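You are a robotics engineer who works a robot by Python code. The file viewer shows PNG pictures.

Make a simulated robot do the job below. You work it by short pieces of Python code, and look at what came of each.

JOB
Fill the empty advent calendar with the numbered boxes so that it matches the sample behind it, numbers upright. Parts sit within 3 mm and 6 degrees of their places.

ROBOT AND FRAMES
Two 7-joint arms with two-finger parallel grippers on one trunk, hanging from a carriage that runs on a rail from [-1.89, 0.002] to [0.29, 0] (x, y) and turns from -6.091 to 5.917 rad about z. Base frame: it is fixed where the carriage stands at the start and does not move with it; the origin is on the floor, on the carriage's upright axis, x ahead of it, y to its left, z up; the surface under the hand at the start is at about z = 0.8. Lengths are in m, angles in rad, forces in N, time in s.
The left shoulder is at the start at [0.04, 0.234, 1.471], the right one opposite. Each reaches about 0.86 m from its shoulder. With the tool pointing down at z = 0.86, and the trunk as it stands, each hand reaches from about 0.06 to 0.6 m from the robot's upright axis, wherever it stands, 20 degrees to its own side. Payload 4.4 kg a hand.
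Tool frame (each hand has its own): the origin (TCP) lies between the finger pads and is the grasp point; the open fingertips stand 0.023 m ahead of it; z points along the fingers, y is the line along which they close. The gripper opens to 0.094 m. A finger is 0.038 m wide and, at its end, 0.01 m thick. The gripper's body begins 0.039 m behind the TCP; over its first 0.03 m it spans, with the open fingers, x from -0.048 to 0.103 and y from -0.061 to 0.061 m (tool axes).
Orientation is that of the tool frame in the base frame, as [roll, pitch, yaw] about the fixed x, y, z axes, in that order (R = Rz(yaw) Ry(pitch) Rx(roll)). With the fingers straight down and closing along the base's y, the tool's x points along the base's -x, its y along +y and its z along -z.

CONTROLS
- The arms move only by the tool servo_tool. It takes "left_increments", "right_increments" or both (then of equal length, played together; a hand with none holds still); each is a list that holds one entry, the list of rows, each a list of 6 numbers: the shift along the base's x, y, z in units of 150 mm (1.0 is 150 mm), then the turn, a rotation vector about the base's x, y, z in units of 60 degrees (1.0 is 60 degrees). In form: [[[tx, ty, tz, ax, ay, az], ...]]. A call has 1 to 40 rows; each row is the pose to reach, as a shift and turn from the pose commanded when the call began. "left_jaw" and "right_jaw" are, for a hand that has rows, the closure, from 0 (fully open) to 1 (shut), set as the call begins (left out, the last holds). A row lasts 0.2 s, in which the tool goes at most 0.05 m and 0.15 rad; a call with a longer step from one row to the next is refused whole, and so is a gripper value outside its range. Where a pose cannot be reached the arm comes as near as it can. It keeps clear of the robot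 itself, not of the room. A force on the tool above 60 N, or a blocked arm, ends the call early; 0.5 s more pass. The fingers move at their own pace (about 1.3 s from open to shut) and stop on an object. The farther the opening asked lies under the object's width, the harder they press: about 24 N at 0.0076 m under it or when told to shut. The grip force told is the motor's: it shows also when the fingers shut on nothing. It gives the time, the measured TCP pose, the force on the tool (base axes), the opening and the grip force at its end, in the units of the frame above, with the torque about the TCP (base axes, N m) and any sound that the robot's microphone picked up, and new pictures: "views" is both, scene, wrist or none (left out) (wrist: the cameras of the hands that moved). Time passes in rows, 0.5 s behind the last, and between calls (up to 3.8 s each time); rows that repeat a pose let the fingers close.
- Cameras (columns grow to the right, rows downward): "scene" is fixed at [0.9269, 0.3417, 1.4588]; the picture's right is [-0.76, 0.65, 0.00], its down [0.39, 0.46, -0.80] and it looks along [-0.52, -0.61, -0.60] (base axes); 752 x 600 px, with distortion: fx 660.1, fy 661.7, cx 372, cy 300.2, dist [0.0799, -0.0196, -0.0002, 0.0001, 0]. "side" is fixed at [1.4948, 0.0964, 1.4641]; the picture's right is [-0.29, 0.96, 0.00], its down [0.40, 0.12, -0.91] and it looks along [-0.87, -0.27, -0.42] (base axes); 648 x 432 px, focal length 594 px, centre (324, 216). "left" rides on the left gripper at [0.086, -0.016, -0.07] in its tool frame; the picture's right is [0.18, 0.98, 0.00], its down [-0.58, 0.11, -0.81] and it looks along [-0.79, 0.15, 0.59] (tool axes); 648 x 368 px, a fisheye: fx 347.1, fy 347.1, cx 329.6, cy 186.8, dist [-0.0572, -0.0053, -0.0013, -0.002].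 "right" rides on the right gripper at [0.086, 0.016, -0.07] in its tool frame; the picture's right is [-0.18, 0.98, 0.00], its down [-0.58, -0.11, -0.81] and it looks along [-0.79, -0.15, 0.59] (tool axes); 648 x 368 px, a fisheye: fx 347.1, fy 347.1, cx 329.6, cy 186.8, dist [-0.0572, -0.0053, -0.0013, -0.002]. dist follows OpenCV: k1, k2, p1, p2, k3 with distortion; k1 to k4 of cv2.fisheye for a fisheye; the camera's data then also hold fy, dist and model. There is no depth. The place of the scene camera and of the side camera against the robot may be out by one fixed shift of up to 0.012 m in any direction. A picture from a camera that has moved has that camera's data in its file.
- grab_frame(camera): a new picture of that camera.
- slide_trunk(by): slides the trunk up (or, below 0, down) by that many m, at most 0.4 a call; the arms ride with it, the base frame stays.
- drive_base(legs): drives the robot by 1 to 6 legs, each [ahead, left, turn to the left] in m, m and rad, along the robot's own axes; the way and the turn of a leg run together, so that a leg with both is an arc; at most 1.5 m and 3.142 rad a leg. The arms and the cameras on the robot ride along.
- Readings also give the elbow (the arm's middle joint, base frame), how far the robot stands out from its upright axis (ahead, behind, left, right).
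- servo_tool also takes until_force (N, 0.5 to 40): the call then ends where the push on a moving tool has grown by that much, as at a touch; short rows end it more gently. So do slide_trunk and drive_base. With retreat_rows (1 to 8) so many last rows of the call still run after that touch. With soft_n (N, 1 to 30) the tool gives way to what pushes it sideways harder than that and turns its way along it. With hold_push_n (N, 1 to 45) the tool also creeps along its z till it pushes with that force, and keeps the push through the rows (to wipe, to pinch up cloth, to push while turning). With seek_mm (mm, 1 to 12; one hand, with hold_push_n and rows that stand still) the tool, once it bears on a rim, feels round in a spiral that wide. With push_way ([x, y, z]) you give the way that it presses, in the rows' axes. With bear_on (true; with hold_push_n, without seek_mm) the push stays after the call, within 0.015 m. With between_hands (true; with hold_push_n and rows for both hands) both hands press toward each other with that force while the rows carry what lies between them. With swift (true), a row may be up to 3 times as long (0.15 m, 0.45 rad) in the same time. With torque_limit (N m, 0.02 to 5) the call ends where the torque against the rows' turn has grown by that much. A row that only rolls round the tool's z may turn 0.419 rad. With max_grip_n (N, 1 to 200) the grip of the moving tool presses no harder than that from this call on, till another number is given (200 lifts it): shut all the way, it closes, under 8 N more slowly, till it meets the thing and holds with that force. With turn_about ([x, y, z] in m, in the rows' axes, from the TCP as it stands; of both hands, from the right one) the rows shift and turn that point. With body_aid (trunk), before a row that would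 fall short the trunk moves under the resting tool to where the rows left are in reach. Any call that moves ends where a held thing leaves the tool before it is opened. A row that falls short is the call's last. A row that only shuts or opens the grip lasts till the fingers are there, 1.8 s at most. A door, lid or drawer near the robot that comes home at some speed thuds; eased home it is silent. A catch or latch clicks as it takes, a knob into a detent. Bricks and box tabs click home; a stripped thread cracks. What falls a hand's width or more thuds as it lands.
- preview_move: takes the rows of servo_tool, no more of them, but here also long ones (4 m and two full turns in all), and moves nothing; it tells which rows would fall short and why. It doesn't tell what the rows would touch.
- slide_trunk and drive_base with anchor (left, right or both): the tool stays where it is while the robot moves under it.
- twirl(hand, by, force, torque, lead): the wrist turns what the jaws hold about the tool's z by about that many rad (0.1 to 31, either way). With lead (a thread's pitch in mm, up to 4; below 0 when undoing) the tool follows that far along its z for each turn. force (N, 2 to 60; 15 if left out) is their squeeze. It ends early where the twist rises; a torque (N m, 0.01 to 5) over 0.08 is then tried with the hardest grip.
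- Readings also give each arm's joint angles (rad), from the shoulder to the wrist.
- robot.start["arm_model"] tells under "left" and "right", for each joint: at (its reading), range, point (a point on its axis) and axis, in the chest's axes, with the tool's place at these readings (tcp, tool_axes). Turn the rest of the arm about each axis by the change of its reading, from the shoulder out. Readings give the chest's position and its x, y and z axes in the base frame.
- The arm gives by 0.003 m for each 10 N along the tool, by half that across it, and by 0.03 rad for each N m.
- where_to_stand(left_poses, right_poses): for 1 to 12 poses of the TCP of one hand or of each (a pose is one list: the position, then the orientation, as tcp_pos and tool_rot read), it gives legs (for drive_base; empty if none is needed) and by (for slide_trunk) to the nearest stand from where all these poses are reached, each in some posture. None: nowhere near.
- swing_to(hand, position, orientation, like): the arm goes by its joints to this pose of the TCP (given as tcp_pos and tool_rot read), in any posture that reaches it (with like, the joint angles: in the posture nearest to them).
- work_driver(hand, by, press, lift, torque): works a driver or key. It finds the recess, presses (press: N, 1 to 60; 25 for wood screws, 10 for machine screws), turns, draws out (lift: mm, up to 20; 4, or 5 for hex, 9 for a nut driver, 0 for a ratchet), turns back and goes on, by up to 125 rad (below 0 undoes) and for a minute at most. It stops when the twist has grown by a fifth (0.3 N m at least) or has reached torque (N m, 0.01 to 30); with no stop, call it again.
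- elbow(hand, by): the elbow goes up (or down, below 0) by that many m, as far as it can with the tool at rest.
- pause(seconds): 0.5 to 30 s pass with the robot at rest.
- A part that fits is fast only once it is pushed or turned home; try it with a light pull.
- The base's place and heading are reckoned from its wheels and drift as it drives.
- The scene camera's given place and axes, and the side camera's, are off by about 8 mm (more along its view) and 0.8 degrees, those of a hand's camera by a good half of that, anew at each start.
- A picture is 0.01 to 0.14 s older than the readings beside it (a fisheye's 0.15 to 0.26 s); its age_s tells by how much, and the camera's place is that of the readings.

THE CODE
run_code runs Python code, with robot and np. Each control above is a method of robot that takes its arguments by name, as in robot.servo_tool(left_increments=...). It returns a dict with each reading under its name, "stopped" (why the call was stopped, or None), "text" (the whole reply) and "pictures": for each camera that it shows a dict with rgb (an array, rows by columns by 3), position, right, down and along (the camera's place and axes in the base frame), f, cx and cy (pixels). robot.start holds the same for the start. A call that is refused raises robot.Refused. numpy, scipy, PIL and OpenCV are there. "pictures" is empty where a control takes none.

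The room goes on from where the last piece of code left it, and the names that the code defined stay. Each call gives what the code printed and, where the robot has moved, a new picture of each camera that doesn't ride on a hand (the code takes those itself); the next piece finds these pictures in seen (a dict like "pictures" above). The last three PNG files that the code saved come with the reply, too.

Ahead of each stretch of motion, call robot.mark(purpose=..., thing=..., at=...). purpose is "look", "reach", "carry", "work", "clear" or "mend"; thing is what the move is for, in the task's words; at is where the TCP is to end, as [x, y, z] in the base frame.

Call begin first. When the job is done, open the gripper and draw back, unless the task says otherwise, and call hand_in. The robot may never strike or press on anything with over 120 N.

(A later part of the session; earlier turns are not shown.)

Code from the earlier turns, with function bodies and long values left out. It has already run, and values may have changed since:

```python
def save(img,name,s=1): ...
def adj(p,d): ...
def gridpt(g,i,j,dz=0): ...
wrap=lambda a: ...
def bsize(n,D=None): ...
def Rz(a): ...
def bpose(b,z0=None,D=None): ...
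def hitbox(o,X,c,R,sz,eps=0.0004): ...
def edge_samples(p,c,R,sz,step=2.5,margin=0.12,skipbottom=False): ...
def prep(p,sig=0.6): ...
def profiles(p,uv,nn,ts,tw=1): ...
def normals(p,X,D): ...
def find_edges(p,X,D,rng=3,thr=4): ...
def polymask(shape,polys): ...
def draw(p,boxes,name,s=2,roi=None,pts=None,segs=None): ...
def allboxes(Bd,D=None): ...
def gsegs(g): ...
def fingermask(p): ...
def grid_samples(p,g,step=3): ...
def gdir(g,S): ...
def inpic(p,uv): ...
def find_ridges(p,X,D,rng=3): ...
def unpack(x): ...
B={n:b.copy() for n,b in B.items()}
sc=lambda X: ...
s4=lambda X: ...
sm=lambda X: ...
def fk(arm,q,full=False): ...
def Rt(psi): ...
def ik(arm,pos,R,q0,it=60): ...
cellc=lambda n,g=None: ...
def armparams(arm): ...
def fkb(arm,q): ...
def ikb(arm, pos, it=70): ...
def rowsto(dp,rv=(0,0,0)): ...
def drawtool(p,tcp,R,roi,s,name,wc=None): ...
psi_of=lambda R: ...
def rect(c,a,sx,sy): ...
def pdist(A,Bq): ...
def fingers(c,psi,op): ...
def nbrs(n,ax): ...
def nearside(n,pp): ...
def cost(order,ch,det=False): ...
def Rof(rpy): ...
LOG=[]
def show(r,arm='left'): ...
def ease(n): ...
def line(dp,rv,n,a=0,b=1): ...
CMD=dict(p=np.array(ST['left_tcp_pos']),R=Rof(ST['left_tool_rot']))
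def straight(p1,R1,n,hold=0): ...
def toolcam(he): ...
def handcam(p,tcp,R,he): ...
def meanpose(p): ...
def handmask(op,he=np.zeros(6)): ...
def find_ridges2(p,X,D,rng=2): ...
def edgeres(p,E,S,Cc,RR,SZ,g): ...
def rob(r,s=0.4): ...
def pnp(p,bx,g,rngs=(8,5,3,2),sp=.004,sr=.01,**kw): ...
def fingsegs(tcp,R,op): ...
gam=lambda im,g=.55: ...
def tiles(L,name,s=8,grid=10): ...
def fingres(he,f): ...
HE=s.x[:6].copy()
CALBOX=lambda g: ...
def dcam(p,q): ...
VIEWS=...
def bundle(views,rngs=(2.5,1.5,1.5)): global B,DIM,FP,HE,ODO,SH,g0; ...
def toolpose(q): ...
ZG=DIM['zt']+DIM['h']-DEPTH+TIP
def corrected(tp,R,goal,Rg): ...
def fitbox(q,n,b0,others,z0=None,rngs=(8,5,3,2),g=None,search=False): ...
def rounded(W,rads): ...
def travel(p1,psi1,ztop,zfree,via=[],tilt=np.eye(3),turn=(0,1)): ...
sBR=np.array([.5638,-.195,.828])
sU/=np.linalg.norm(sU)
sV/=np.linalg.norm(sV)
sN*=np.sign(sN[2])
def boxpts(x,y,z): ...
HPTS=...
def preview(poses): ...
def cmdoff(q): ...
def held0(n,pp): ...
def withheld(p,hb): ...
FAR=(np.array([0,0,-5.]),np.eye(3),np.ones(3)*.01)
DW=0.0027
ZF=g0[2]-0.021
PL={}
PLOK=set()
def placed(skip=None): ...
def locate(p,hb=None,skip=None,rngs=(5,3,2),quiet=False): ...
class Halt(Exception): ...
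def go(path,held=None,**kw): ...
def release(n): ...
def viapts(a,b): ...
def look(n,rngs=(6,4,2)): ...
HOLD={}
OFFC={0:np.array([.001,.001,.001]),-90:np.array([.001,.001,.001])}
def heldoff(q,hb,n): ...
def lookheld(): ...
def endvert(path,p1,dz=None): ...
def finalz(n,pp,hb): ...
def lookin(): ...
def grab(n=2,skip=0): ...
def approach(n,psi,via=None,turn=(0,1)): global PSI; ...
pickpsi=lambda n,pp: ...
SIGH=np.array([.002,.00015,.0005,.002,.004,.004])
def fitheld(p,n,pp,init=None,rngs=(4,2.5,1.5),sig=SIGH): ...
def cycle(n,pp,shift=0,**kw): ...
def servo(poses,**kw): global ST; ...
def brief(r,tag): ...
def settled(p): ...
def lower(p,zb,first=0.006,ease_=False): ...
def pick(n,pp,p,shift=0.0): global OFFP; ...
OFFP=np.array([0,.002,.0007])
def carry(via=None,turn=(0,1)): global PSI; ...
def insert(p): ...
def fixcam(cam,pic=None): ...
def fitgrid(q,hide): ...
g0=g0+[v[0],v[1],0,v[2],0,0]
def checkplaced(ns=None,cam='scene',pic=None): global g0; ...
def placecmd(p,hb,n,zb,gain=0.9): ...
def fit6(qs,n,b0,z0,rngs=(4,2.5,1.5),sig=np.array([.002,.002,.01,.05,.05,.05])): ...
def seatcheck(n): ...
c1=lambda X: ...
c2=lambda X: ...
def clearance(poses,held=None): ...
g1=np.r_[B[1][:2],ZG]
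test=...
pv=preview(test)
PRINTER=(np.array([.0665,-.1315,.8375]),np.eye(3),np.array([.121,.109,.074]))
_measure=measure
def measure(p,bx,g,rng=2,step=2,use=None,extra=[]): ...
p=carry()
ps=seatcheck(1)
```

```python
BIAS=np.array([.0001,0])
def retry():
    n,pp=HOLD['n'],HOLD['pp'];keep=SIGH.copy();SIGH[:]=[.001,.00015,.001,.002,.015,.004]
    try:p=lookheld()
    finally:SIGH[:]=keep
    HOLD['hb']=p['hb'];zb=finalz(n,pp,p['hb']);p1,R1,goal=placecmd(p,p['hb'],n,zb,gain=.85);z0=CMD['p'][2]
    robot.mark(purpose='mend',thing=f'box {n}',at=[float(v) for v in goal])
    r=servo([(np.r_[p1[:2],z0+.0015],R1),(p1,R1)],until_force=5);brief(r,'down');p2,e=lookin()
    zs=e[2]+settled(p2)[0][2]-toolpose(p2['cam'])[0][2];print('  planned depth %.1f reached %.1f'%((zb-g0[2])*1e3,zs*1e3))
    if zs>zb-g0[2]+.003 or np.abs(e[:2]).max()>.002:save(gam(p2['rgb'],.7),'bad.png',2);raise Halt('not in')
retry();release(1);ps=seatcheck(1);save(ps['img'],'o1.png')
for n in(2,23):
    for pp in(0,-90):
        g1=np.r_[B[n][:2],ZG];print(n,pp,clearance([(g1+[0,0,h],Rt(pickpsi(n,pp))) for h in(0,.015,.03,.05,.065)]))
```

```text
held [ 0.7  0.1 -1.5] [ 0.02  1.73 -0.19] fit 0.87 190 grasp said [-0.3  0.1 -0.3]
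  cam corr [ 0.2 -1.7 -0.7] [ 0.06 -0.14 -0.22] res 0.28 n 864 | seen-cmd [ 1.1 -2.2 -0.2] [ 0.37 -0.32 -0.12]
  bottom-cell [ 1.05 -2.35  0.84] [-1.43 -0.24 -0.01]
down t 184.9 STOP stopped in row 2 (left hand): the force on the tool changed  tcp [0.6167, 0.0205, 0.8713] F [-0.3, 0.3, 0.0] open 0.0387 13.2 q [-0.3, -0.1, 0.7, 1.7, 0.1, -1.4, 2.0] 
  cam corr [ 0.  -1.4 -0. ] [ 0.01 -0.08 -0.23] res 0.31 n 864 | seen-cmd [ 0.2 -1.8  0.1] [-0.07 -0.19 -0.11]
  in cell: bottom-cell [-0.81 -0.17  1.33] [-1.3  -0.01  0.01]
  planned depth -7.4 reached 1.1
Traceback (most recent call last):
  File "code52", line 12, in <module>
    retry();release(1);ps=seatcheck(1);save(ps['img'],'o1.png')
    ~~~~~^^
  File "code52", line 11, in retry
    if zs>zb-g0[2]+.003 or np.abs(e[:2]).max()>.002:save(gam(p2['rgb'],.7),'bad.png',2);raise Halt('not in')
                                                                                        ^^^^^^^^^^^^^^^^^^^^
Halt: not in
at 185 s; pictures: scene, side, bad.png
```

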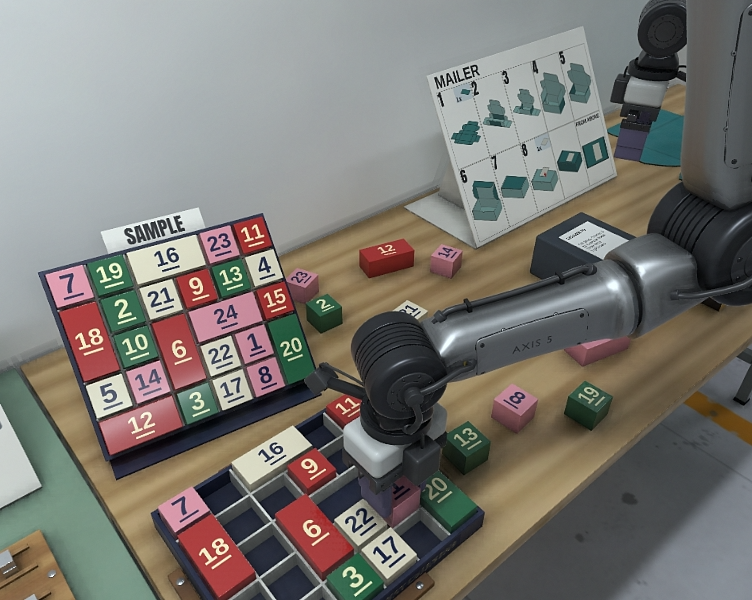

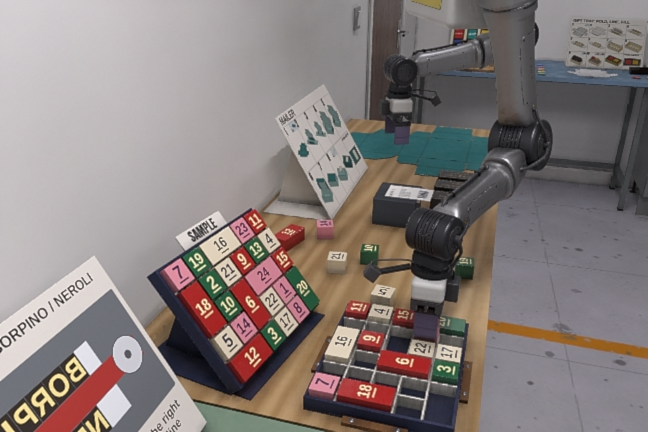

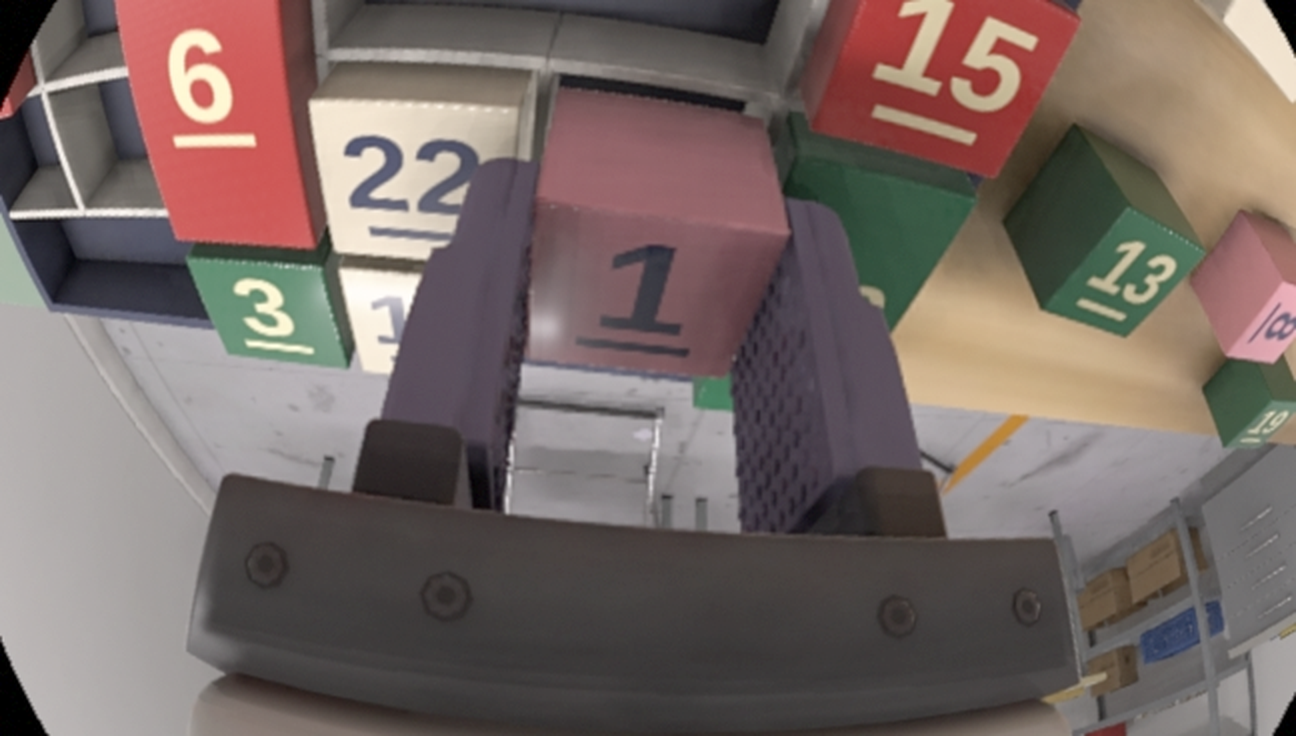

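```python
def retry(gain=(.5,.8)):
    n,pp=HOLD['n'],HOLD['pp'];p=lookheld();HOLD['hb']=p['hb'];zb=finalz(n,pp,p['hb']);e,a=heldoff(p['cam'],p['hb'],n)
    z0=CMD['p'][2];p1=np.r_[CMD['p'][:2]-np.array(gain)*e[:2],z0+(zb-g0[2])-e[2]];R1=CMD['R']
    robot.mark(purpose='mend',thing=f'box {n}',at=[float(v) for v in p1])
    r=servo([(np.r_[p1[:2],z0+.001],R1),(p1,R1)],until_force=5);brief(r,'down');p2,e=lookin()
    zs=e[2]+settled(p2)[0][2]-toolpose(p2['cam'])[0][2];print('  planned depth %.1f reached %.1f'%((zb-g0[2])*1e3,zs*1e3))
    if zs>zb-g0[2]+.003 or np.abs(e[:2]).max()>.002:save(gam(p2['rgb'],.7),'bad.png',2);raise Halt('not in')
retry();release(1);ps=seatcheck(1);save(ps['img'],'o1.png')
for n in(2,23):
    for pp in(0,-90):
        g1=np.r_[B[n][:2],ZG];print(n,pp,clearance([(g1+[0,0,h],Rt(pickpsi(n,pp))) for h in(0,.015,.03,.05,.065)]))
```

```text
held [-0.6  0.1 -0.5] [ 0.02  0.19 -0.25] fit 0.70 171 grasp said [-0.3  0.1 -0.3]
  cam corr [ 0.  -1.4 -0. ] [ 0.   -0.08 -0.23] res 0.31 n 865 | seen-cmd [ 0.2 -1.8  0.1] [-0.07 -0.19 -0.11]
  bottom-cell [-0.79  1.57  0.32] [ 0.24 -0.03  0.06]
down t 185.9  tcp [0.6181, 0.0192, 0.8623] F [0.7, 0.2, 1.0] open 0.0387 13.6 q [-0.3, -0.1, 0.7, 1.7, 0.1, -1.4, 2.0] 
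  cam corr [-0.5 -0.8  1.7] [-0.05 -0.04 -0.24] res 0.30 n 889 | seen-cmd [ 0.7 -1.9  1.4] [-0.07 -0.14 -0.12]
  in cell: bottom-cell [ 0.12  0.18 -7.08] [0.24 0.02 0.06]
  planned depth -8.4 reached -8.8
open t 186.7  tcp [0.6181, 0.0191, 0.8624] F [-0.1, -0.1, -0.1] open 0.0535 0.0 q [-0.3, -0.1, 0.7, 1.7, 0.1, -1.4, 2.0] 
  seated? 1 [0.5 0.5 0. ] [ 0.5 -0.1  0.3] fit 0.93 185
2 0 [0.017 0.263 0.212]
2 -90 [0.009 0.299 0.259]
23 0 [0.011 0.318 0.207]
23 -90 [0.004 0.281 0.232]
at 187 s; pictures: scene, side, o1.png
```

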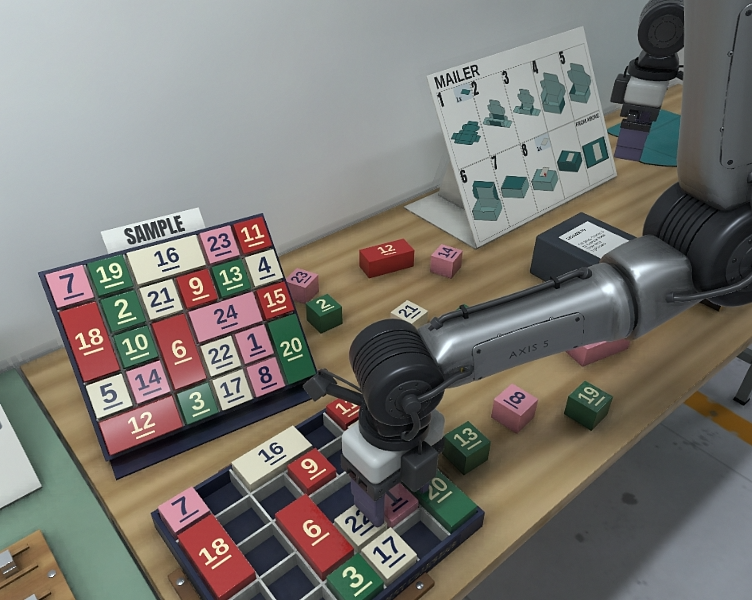

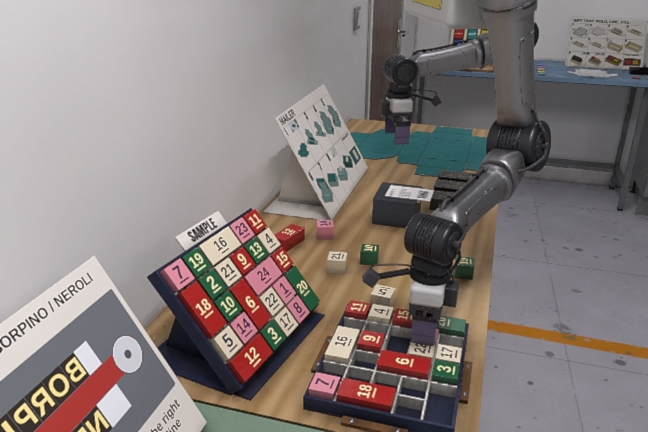

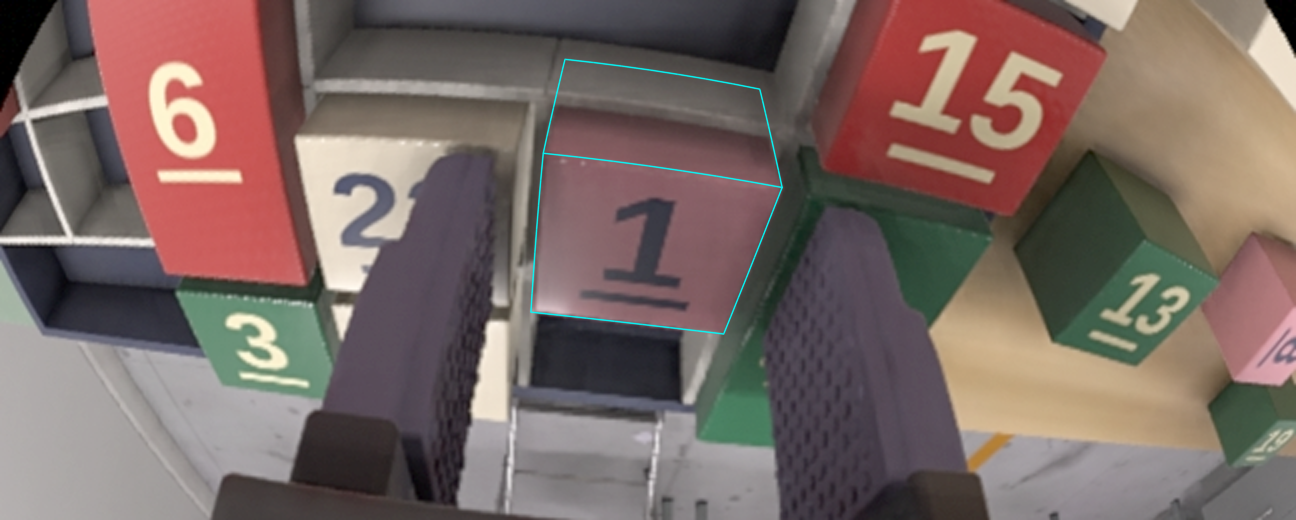

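```python
def slabsegs(u0=-.007,u1=.27,v0=-.008,v1=.228,n0=-.012,n1=-.038):
    P=lambda u,v,n:sBR+u*sU+v*sV+n*sN;out=[]
    for n in(n0,n1):
        c=[P(u0,v0,n),P(u1,v0,n),P(u1,v1,n),P(u0,v1,n)];out+=list(zip(c,c[1:]+c[:1]))
    for u in(u0,u1):
        for v in(v0,v1):out.append((P(u,v,n0),P(u,v,n1)))
    return out
a=draw(dict(VIEWS[2]['q'],rgb=gam(VIEWS[2]['p']['rgb'])),[],None,3,(250,30,500,260),segs=slabsegs())
b=draw(dict(VIEWS[5]['q'],rgb=gam(VIEWS[5]['p']['rgb'])),[],None,3,(290,40,540,270),segs=slabsegs())
save(np.hstack([a,b]),'o1.png');print(sBR-.007*sU+.228*sV-.012*sN,sBR-.007*sU+.228*sV-.038*sN)
```

```text
[ 0.53100227 -0.34210246  0.99964549] [ 0.52748894 -0.36221859  0.98355208]
at 187 s; pictures: o1.png
```

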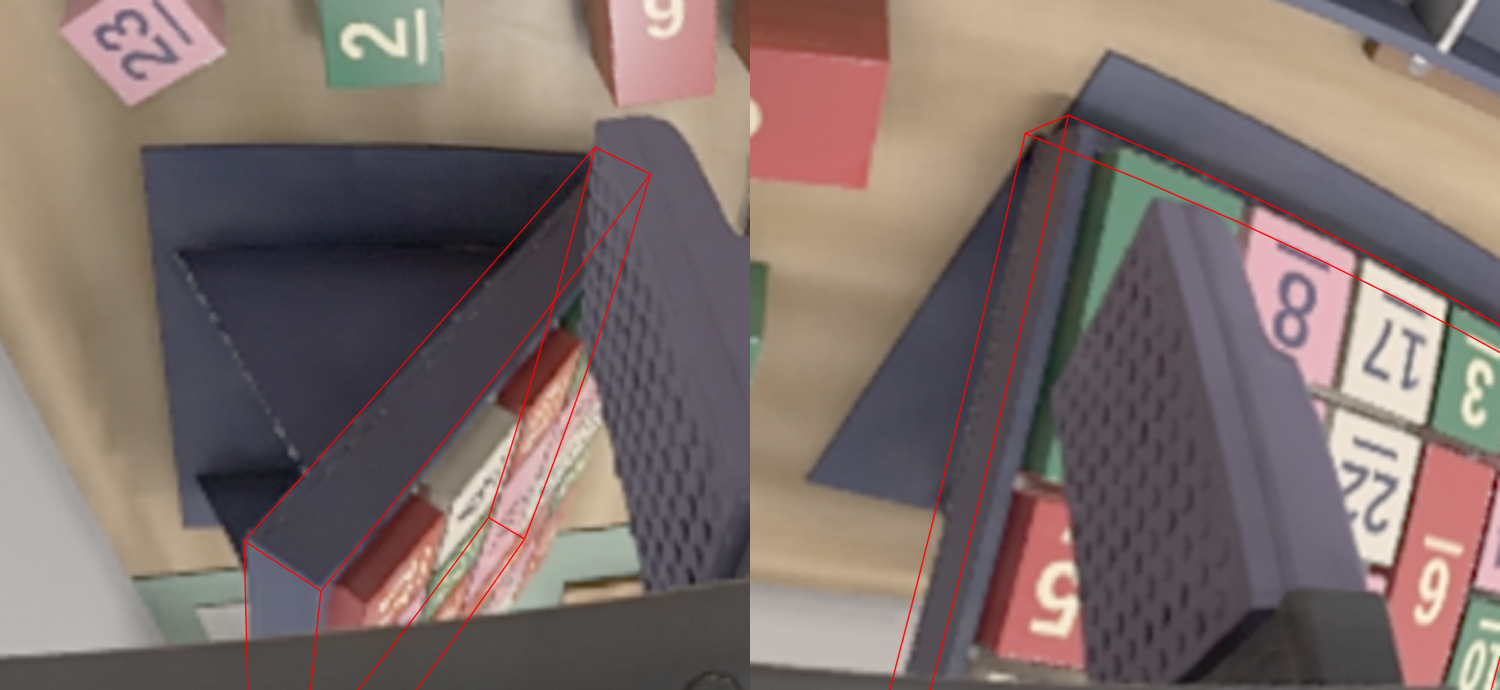

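```python
def clearance(poses,held=None):
    out=[1,1,1,1];sd=lambda D:np.where(D.max(1)>0,np.linalg.norm(np.maximum(D,0),axis=1),D.max(1)).min()
    dense=[];prev=poses[0]
    for p,R in poses:
        dense+=[((np.array(p)+prev[0])/2,R),(np.array(p),R)];prev=(np.array(p),R)
    for p,R in dense:
        P=HPTS if held is None else np.vstack([HPTS,boxpts((-held/2,held/2),(-.02,.02),(.013,.046))]);X=p+P@R.T;d=X-sBR;u,v,nn=d@sU,d@sV,d@sN
        out[0]=min(out[0],sd(np.c_[-u-.007,u-.27,nn,-nn-.038,-v-.008,v-.228]),sd(np.c_[-u+.025,u-.27,nn,X[:,2]-1.02,-v-.008]))
        out[1]=min(out[1],sd(np.c_[X[:,0]-.127,-.186-X[:,1],X[:,1]+.04,X[:,2]-.8745]))
        out[2]=min(out[2],sd(np.c_[X[:,0]-.152,((X[:,1]+.286)*.245+(X[:,2]-.81)*.141)/.2827]))
        out[3]=min(out[3],X[:,1].min()+.485)
    return np.round(out,3)
_go=go
def go(path,held=None,**kw):
    cl=clearance(path,held)
    if cl.min()<.03:print('  clearance',cl)
    return _go(path,held,**kw)
BIAS=np.array([.0001,0])
_pc=placecmd
def placecmd(p,hb,n,zb,gain=0.75):return _pc(p,hb,n,zb,gain)
p=approach(2,pickpsi(2,0),via=[np.array([0.445,-0.15])],turn=(0,.8));checkplaced();pick(2,0,p);p=carry(via=[np.array([0.455,-0.14])]);save(p['img'],'o1.png')
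```

```text
clearance [0.019 0.238 0.213 0.126]
over 2 (18) t 190.6  tcp [0.4691, -0.3009, 0.8762] F [-0.2, 0.4, -0.3] open 0.0535 0.1 q [0.1, -0.0, -0.2, 1.4, -0.0, -1.5, 1.2] 
  cam corr [-1.1 -1.5  1.2] [ 0.11  0.03 -0.27] res 0.28 n 576 | seen-cmd [ 0.1 -1.9  1.2] [ 0.1 -0.   0. ]
  box 2 moved [ 0.1 -0.4] 0.1 fit 0.90 249
  calendar shift [0.   0.08] -0.01 214
  placed 1 scene [0.3 0.5] 0.1 fit 0.99 70
  clearance [0.018 0.263 0.212 0.126]
grip t 193.5  tcp [0.4692, -0.3015, 0.8458] F [-0.6, -0.8, 0.5] open 0.0386 13.6 q [0.1, -0.0, -0.1, 1.3, -0.0, -1.4, 1.2] 
  before closing [0.  0.8 1.3] 0.64 gripped: z -0.4 fit [-0.   0.2 -0.3] [-0.    0.05 -0.13] 0.71 n 524
  clearance [0.018 0.248 0.212 0.126]
over cell 2 (16) t 197.0  tcp [0.7507, -0.0684, 0.8764] F [0.0, 1.0, 0.5] open 0.0385 13.5 q [-0.1, 0.4, 0.3, 1.4, 0.5, -1.4, 0.8] 
  held [ 0.2  0.1 -0.1] [ 0.01  0.17 -0.16] fit 0.64 160 grasp said [-0.   0.2 -0.3]
  cam corr [-0.2 -0.9  0.8] [ 0.21 -0.3  -0.11] res 0.24 n 481 | seen-cmd [ 0.8 -1.4  1.4] [ 0.16 -0.21 -0.25]
  bottom-cell [-0.8   1.01  6.5 ] [ 0.16 -0.04 -0.09]
at 197 s; pictures: scene, side, o1.png
```

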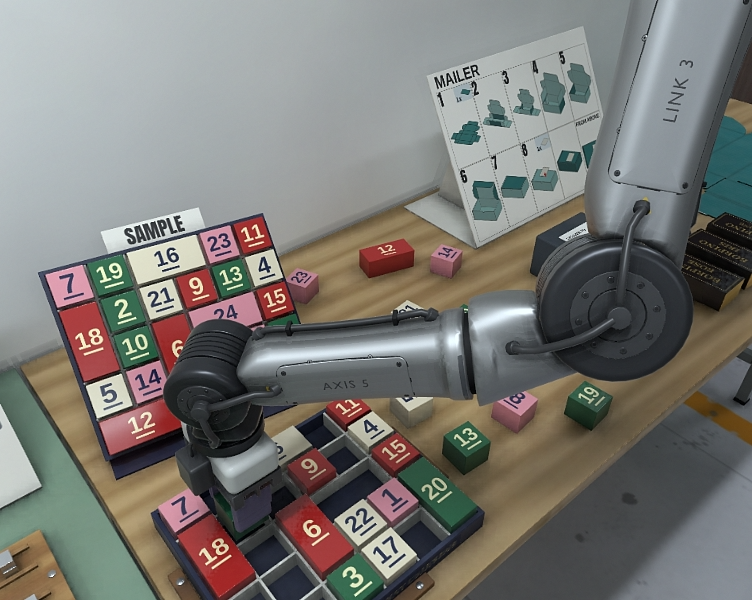

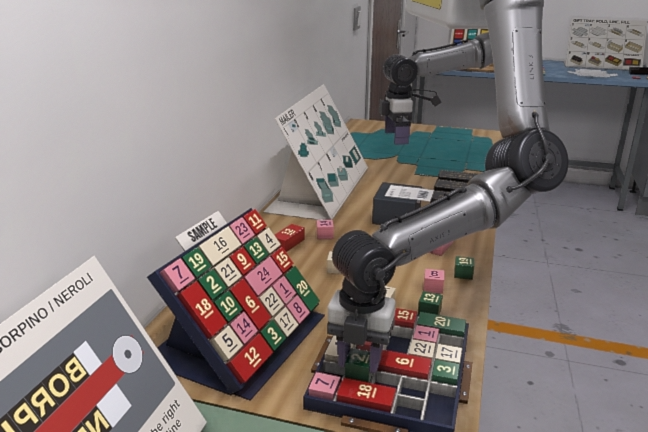

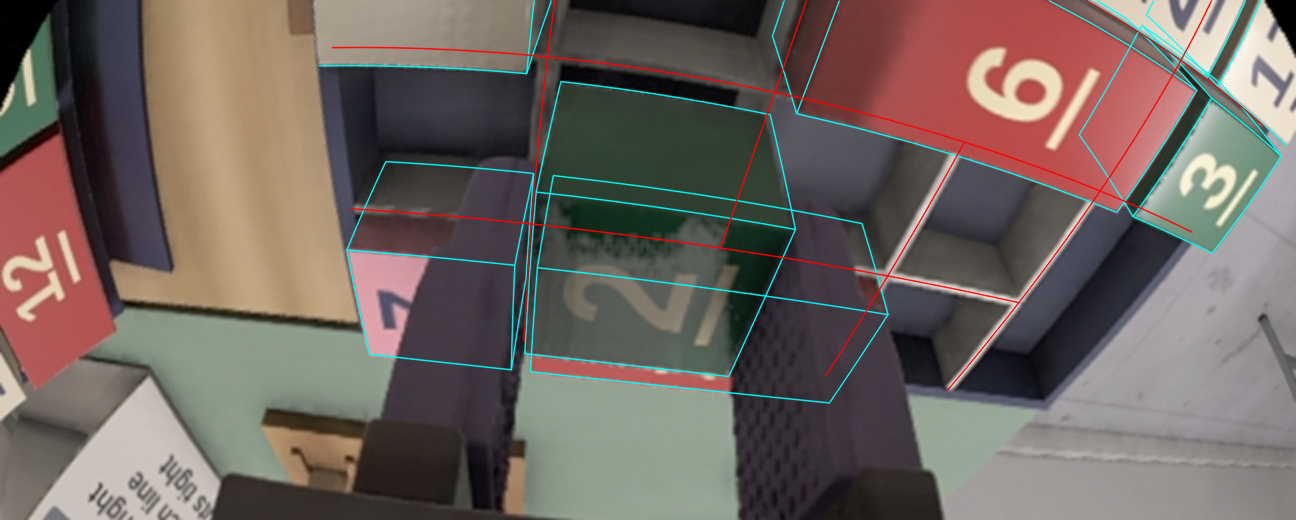

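```python
insert(p);release(2)
p=cycle(12,0,via=[np.array([0.45,-0.15])]);save(p['img'],'o1.png')
```

```text
down t 198.3 STOP stopped in row 2 (left hand): the force on the tool changed  tcp [0.7511, -0.0704, 0.8686] F [-0.2, -0.5, -1.1] open 0.0385 13.5 q [-0.1, 0.4, 0.2, 1.3, 0.5, -1.3, 0.8] 
  cam corr [-0.8 -0.9  0.5] [-0.01 -0.16 -0.24] res 0.25 n 483 | seen-cmd [ 1.  -2.2  1.6] [ 0.02 -0.15 -0.42]
  in cell: bottom-cell [ 0.02 -0.61 -1.26] [-0.05  0.03 -0.19]
  planned depth -21.0 reached -2.6
Traceback (most recent call last):
  File "code56", line 2, in <module>
    insert(p);release(2)
    ~~~~~~^^^
  File "code42", line 26, in insert
    if zs>zb-g0[2]+.003 or np.abs(e[:2]).max()>.002:save(gam(p2['rgb'],.7),'bad.png',2);raise Halt('not in')
                                                                                        ^^^^^^^^^^^^^^^^^^^^
Halt: not in
at 198 s; pictures: scene, side, bad.png
```

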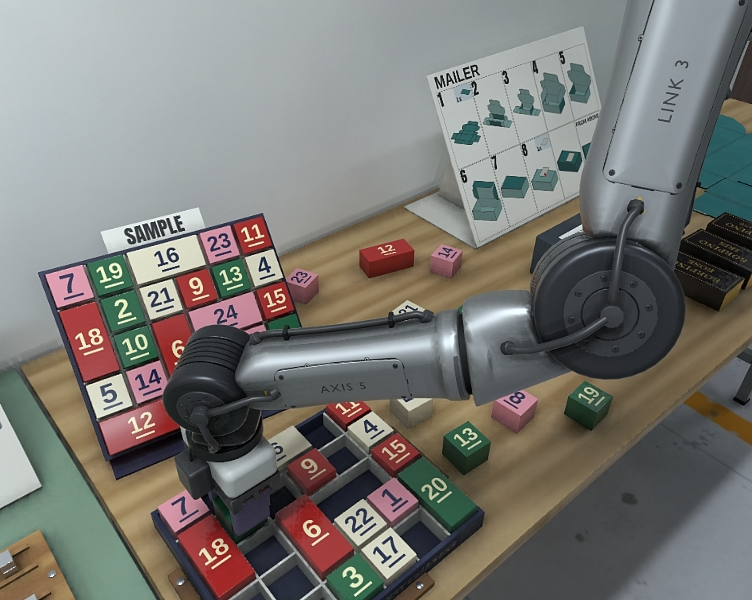

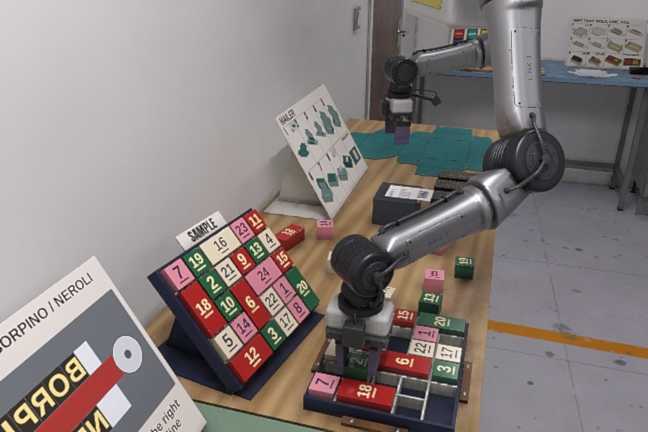

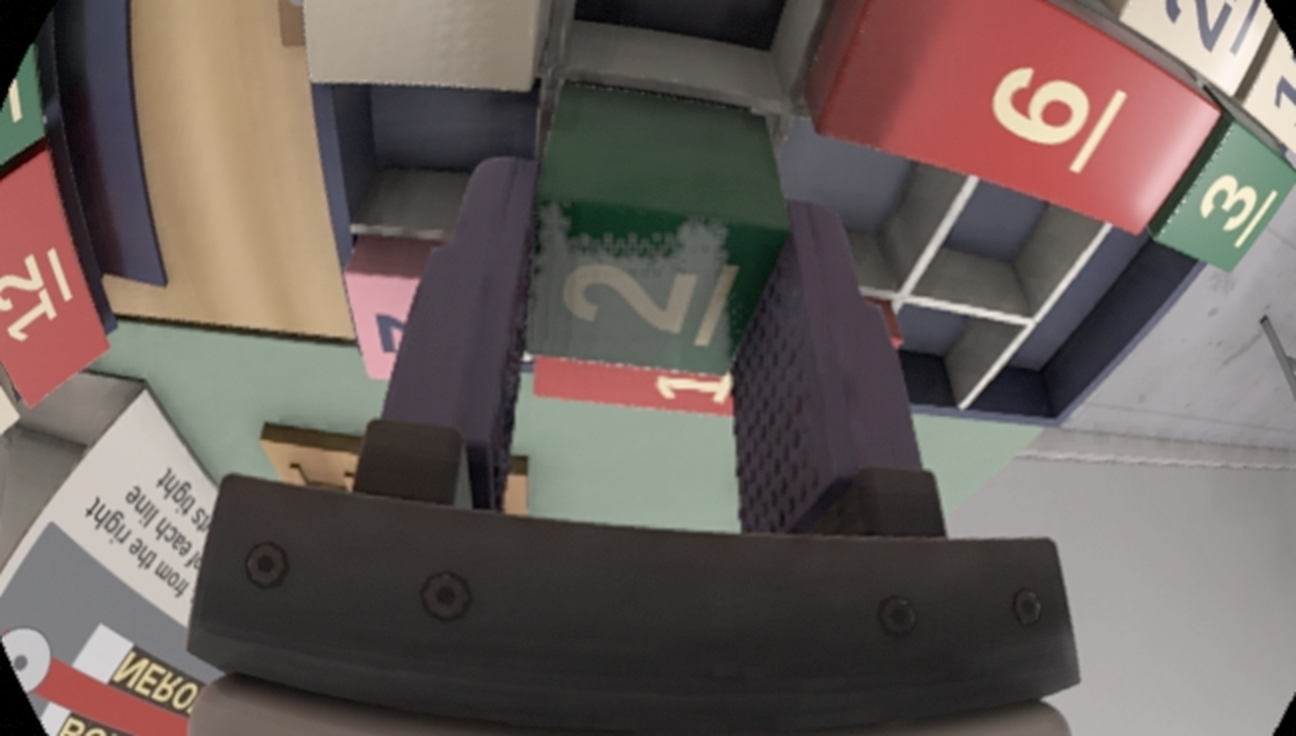

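```python
def onward(e):
    n,pp=HOLD['n'],HOLD['pp'];p=HOLD['last'];zb=finalz(n,pp,HOLD['hb']);zs=e[2]+settled(p)[0][2]-toolpose(p['cam'])[0][2]
    p1=np.r_[CMD['p'][:2]-.5*e[:2],CMD['p'][2]+(zb-g0[2])-zs]
    r=servo([(p1,CMD['R'])],until_force=6);brief(r,'down');p2,e=lookin()
    zs=e[2]+settled(p2)[0][2]-toolpose(p2['cam'])[0][2];print('  planned depth %.1f reached %.1f'%((zb-g0[2])*1e3,zs*1e3))
    if zs>zb-g0[2]+.003 or np.abs(e[:2]).max()>.002:save(gam(p2['rgb'],.7),'bad.png',2);raise Halt('not in')
onward(heldoff(HOLD['last']['cam'],HOLD['hb'],2)[0]);release(2);seatcheck(2)
p=cycle(12,0,via=[np.array([0.45,-0.15])]);save(p['img'],'o1.png')
```

```text
down t 199.4  tcp [0.7506, -0.0695, 0.8512] F [-0.4, -0.3, -0.2] open 0.0385 13.5 q [-0.1, 0.4, 0.2, 1.3, 0.5, -1.3, 0.8] 
  cam corr [-0.5 -1.6  1.4] [ 0.28 -0.09 -0.03] res 0.29 n 519 | seen-cmd [ 0.6 -2.1  3.3] [ 0.28 -0.09 -0.27]
  in cell: bottom-cell [ -0.43  -0.06 -17.95] [ 0.21  0.09 -0.04]
  planned depth -21.0 reached -20.5
open t 200.2  tcp [0.7506, -0.0696, 0.8512] F [0.0, -0.6, -0.5] open 0.0538 0.0 q [-0.1, 0.4, 0.2, 1.3, 0.5, -1.3, 0.8] 
  seated? 2 [-0.2 -0.8  0.3] [ 0.2 -0.1  1.1] fit 0.85 192
over 12 (17) t 204.1  tcp [0.299, -0.3533, 0.8791] F [0.8, 0.0, -0.4] open 0.0538 0.1 q [0.1, -0.2, -0.5, 1.3, -0.1, -1.5, 1.4] 
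  cam corr [-0.9 -2.1 -0.3] [ 0.06  0.04 -0.21] res 0.24 n 589 | seen-cmd [-0.6 -3.   2.9] [ 0.2   0.06 -0.04]
  box 12 moved [-0.4 -0.4] -0.5 fit 0.94 211
  calendar shift [ 0.19 -0.04] -0.0 192
  placed 2 scene [-0.5 -0.9] 0.3 fit 0.99 75
grip t 207.0  tcp [0.2995, -0.351, 0.8474] F [0.3, -0.6, 0.5] open 0.039 13.1 q [0.2, -0.2, -0.5, 1.1, -0.1, -1.3, 1.4] 
  before closing [-0.  -0.7  1.2] 0.61 gripped: z -0.2 fit [0.4 0.2 0.1] [ 0.02  0.49 -0.26] 0.73 n 475
over cell 12 (22) t 211.7  tcp [0.7747, 0.0626, 0.8797] F [0.3, -0.2, 0.0] open 0.0389 13.0 q [-0.5, 0.8, 0.1, 1.4, 0.9, -1.1, 0.9] 
  held [ 0.3 -0.   0.4] [ 0.04  0.45 -0.1 ] fit 0.56 212 grasp said [0.4 0.2 0.1]
  cam corr [-1.6 -0.5  2.6] [ 0.36 -0.16 -0.1 ] res 0.19 n 320 | seen-cmd [ 0.5 -1.9  6.1] [ 0.35 -0.2  -0.2 ]
  bottom-cell [-0.57  0.05 11.01] [ 0.32  0.25 -0.1 ]
at 212 s; pictures: scene, side, o1.png
```

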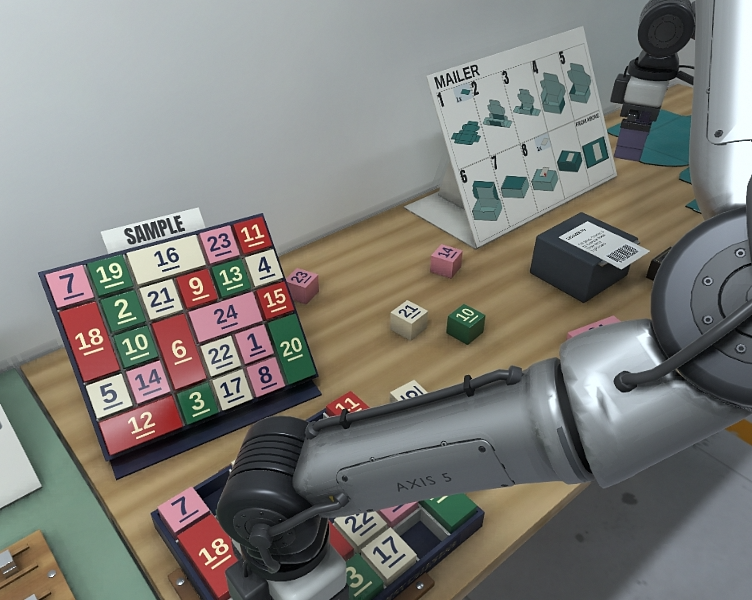

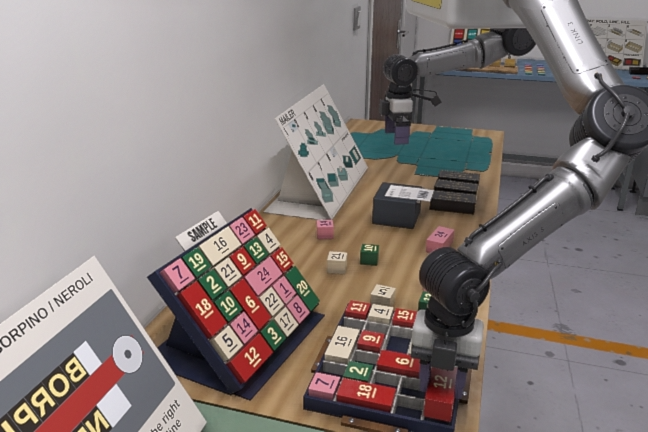

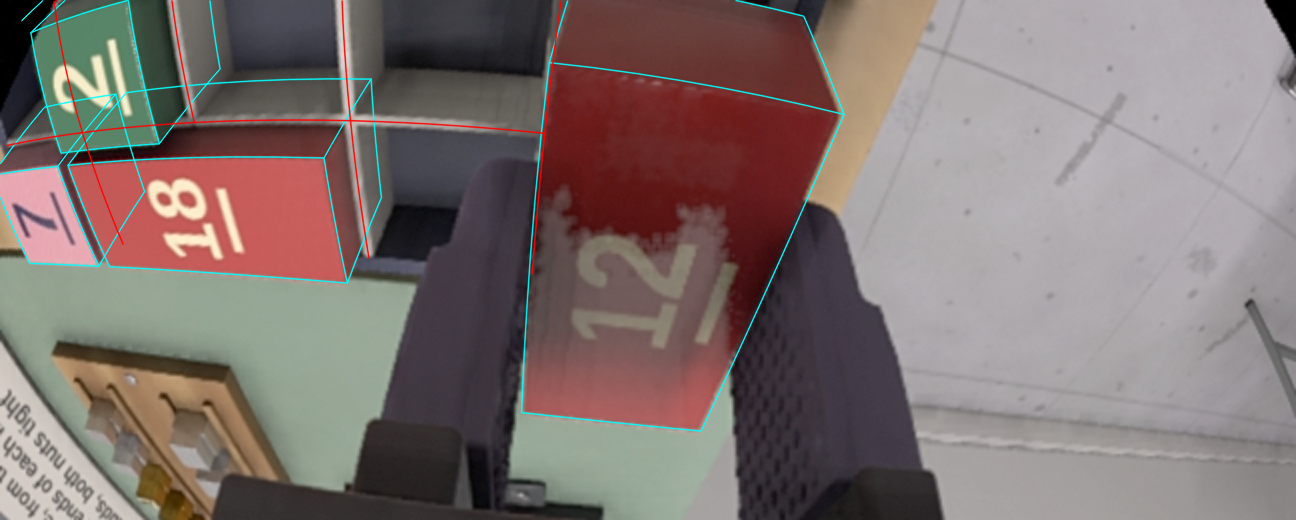

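```python
d=np.array([np.array(l[0]['left_tcp_pos'])-l[1]['p'] for l in LOG[-6:]]);print((d*1e3).round(1).tolist())
dz=d[:,2].mean();CMD['p']=CMD['p']+[0,0,dz];p['cmd']=dict(CMD);OFFP[2]=.0003
for k in OFFC:OFFC[k][2]=.0002
def insert(p):
    n,pp=HOLD['n'],HOLD['pp'];HOLD['hb']=p['hb'];e,a=heldoff(p['cam'],p['hb'],n);first=.002
    if np.abs(e[:2]).max()>.002:
        r=lower(p,g0[2]+.002,first=.002)
        if r['stopped']:raise Halt('touched above the cell')
        p=lookheld();HOLD['hb']=p['hb'];first=.001
    zb=finalz(n,pp,p['hb']);r=lower(p,zb,first=first);p2,e=lookin();HOLD['last']=p2
    zs=e[2]+settled(p2)[0][2]-toolpose(p2['cam'])[0][2];print('  planned depth %.1f reached %.1f'%((zb-g0[2])*1e3,zs*1e3))
    if zs>zb-g0[2]+.003 or np.abs(e[:2]).max()>.002:save(gam(p2['rgb'],.7),'bad.png',2);raise Halt('not in')
insert(p);release(12);seatcheck(12)
p=cycle(13,0);save(p['img'],'o1.png')
```

```text
[[0.3, -0.9, 1.0], [0.3, -1.0, 1.0], [0.8, -1.3, 2.4], [1.0, 0.6, 2.7], [1.0, 0.5, 2.7], [1.6, -2.5, 2.8]]
down t 213.0 STOP stopped in row 2 (left hand): the force on the tool changed  tcp [0.7741, 0.0637, 0.8701] F [-0.5, 0.3, 0.2] open 0.0389 12.6 q [-0.4, 0.7, 0.1, 1.3, 0.9, -1.0, 0.8] 
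  cam corr [-1.6 -0.5  1.6] [ 0.27 -0.18 -0.2 ] res 0.18 n 325 | seen-cmd [-0.2 -1.8  2.1] [ 0.44 -0.09 -0.34]
  in cell: bottom-cell [-0.79  0.22  0.27] [ 0.28  0.26 -0.16]
  planned depth -21.0 reached -1.9
Traceback (most recent call last):
  File "code58", line 14, in <module>
    insert(p);release(12);seatcheck(12)
    ~~~~~~^^^
  File "code58", line 13, in insert
    if zs>zb-g0[2]+.003 or np.abs(e[:2]).max()>.002:save(gam(p2['rgb'],.7),'bad.png',2);raise Halt('not in')
                                                                                        ^^^^^^^^^^^^^^^^^^^^
Halt: not in
at 213 s; pictures: scene, side, bad.png
```

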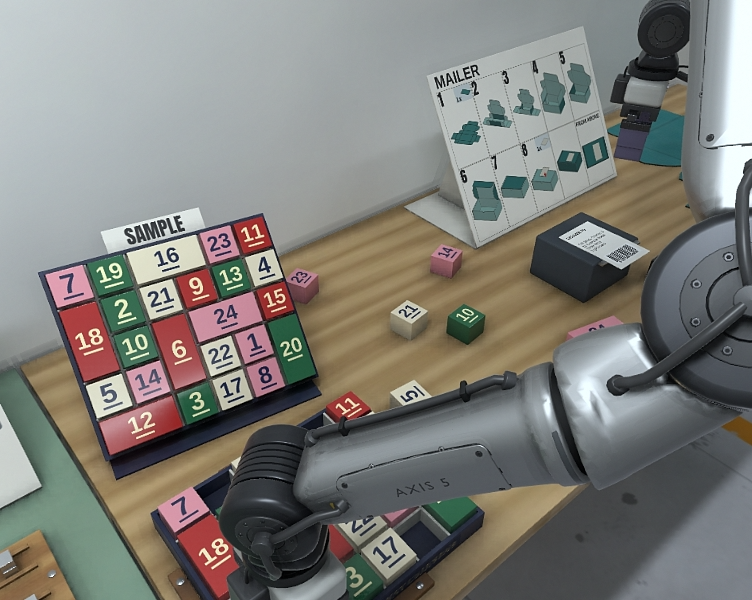

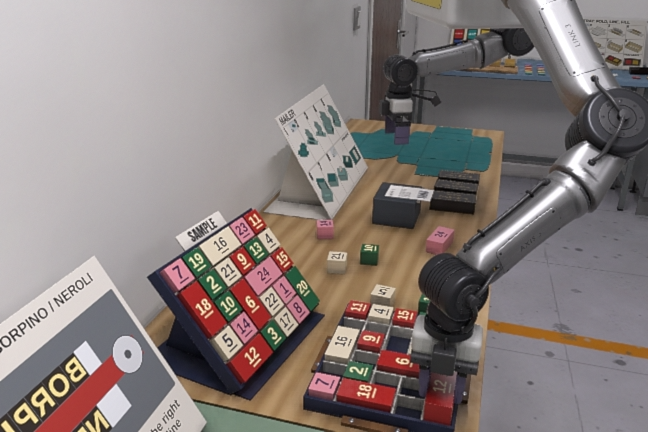

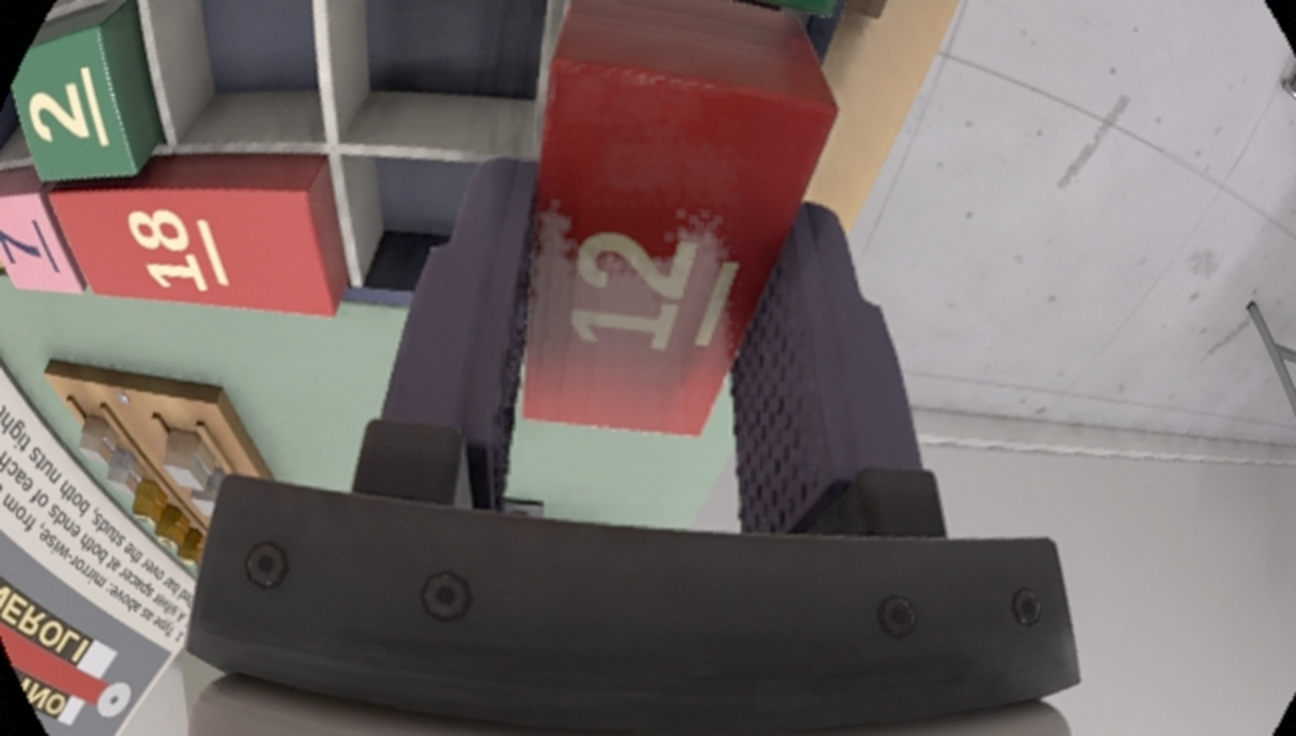

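```python
p=grab(4);prep(p);x0=HOLD['x'].copy()
def fitpivot(p,n,pp,x0):
    best=None
    for a in np.radians([-3,-1.5,0,1.5,3]):
        xi=x0.copy();xi[4]+=a;xi[0]+=a*0.0115
        out=fitheld(p,n,pp,init=xi,sig=np.array([.0005,.00015,.0007,.002,.02,.004]))
        print('  ',(out[0][:3]*1e3).round(2),np.degrees(out[0][3:]).round(2),'%.2f %d'%out[2:4])
        if best is None or out[2]>best[2]:best=out
    return best
x,hb,fr,k,E,sd=fitpivot(p,12,0,x0)
def locate2(p,hb,sp,sr,boxes=True):
    p['mask']=withheld(p,hb);tcp,R=meanpose(p);have=[FAR]+allboxes(B)+([(*bpose(PL[n],ZF),bsize(n)) for n in PLOK] if boxes else []);hide=[(*bpose(PL[n],ZF),bsize(n)) for n in PL if n not in PLOK or not boxes]
    q0=adj(handcam(p,tcp,R,HE),np.r_[0.0005,-.0008,-.0002,np.radians([0.03,0.03,-.23])])
    q,d,m,n=pnp(q0,have+hide,g0,rngs=(5,3,2),sp=np.array(sp),sr=sr,extra=[CALBOX(g0)],use=list(range(len(have))));e,a=heldoff(q,hb,HOLD['n'])
    print(boxes,sp,(d[:3]*1e3).round(1),np.degrees(d[3:]).round(2),round(m,2),n,'->',(e*1e3).round(2),a.round(2));return q
for bx in(True,False):
    for sp,sr in(([.002,.002,.002],.005),([.001,.001,.0001],.001)):q=locate2(p,hb,sp,sr,bx)
tp,R=toolpose(q);e_=DW/2/g0[4]
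rim=[(gridpt(g0,*a),gridpt(g0,*b)) for a,b in[((e_,0),(e_,5-e_)),((e_,5-e_),(3,5-e_)),((-.08,0),(-.08,5.08)),((-.08,5.08),(3,5.08))]]
draw(dict(q,rgb=gam(p['rgb'],.7)),[(tp+R@hb[0],R@hb[1],hb[2])]+placed(),'o1.png',3.3,(0,0,480,240),segs=gsegs(g0)+rim)
s=fixcam('side');draw(s,[(tp+R@hb[0],R@hb[1],hb[2])],'o2.png',10,(380,340,480,432),segs=rim)
```

```text
[-0.51 -0.    0.73] [ 0.01 -1.89 -0.05] 0.77 216
   [-0.39 -0.02  0.61] [ 0.02 -1.77 -0.11] 0.76 220
   [-0.26 -0.06  0.37] [ 0.03 -1.45 -0.23] 0.63 222
   [0.44 0.17 0.38] [ 0.03  1.29 -0.09] 0.74 146
   [0.83 0.2  0.44] [ 0.05  1.94 -0.24] 0.84 137
True [0.002, 0.002, 0.002] [-2.   0.4  1.8] [ 0.23 -0.2   0.02] 0.18 325 -> [-1.76  0.43  0.17] [ 0.26  1.75 -0.03]
True [0.001, 0.001, 0.0001] [-1.2  0.6  0.4] [-0.13 -0.21 -0.06] 0.32 323 -> [-0.86 -0.14 -1.29] [-0.09  1.74 -0.12]
False [0.002, 0.002, 0.002] [-1.1  1.   1.2] [-0.14 -0.05 -0.08] 0.06 103 -> [-1.13  0.23 -0.68] [-0.1   1.9  -0.14]
False [0.001, 0.001, 0.0001] [-0.4  0.3  0.2] [-0.14 -0.05  0.01] 0.16 104 -> [-0.38 -0.34 -1.76] [-0.11  1.91 -0.05]
at 213 s; pictures: o1.png, o2.png
```

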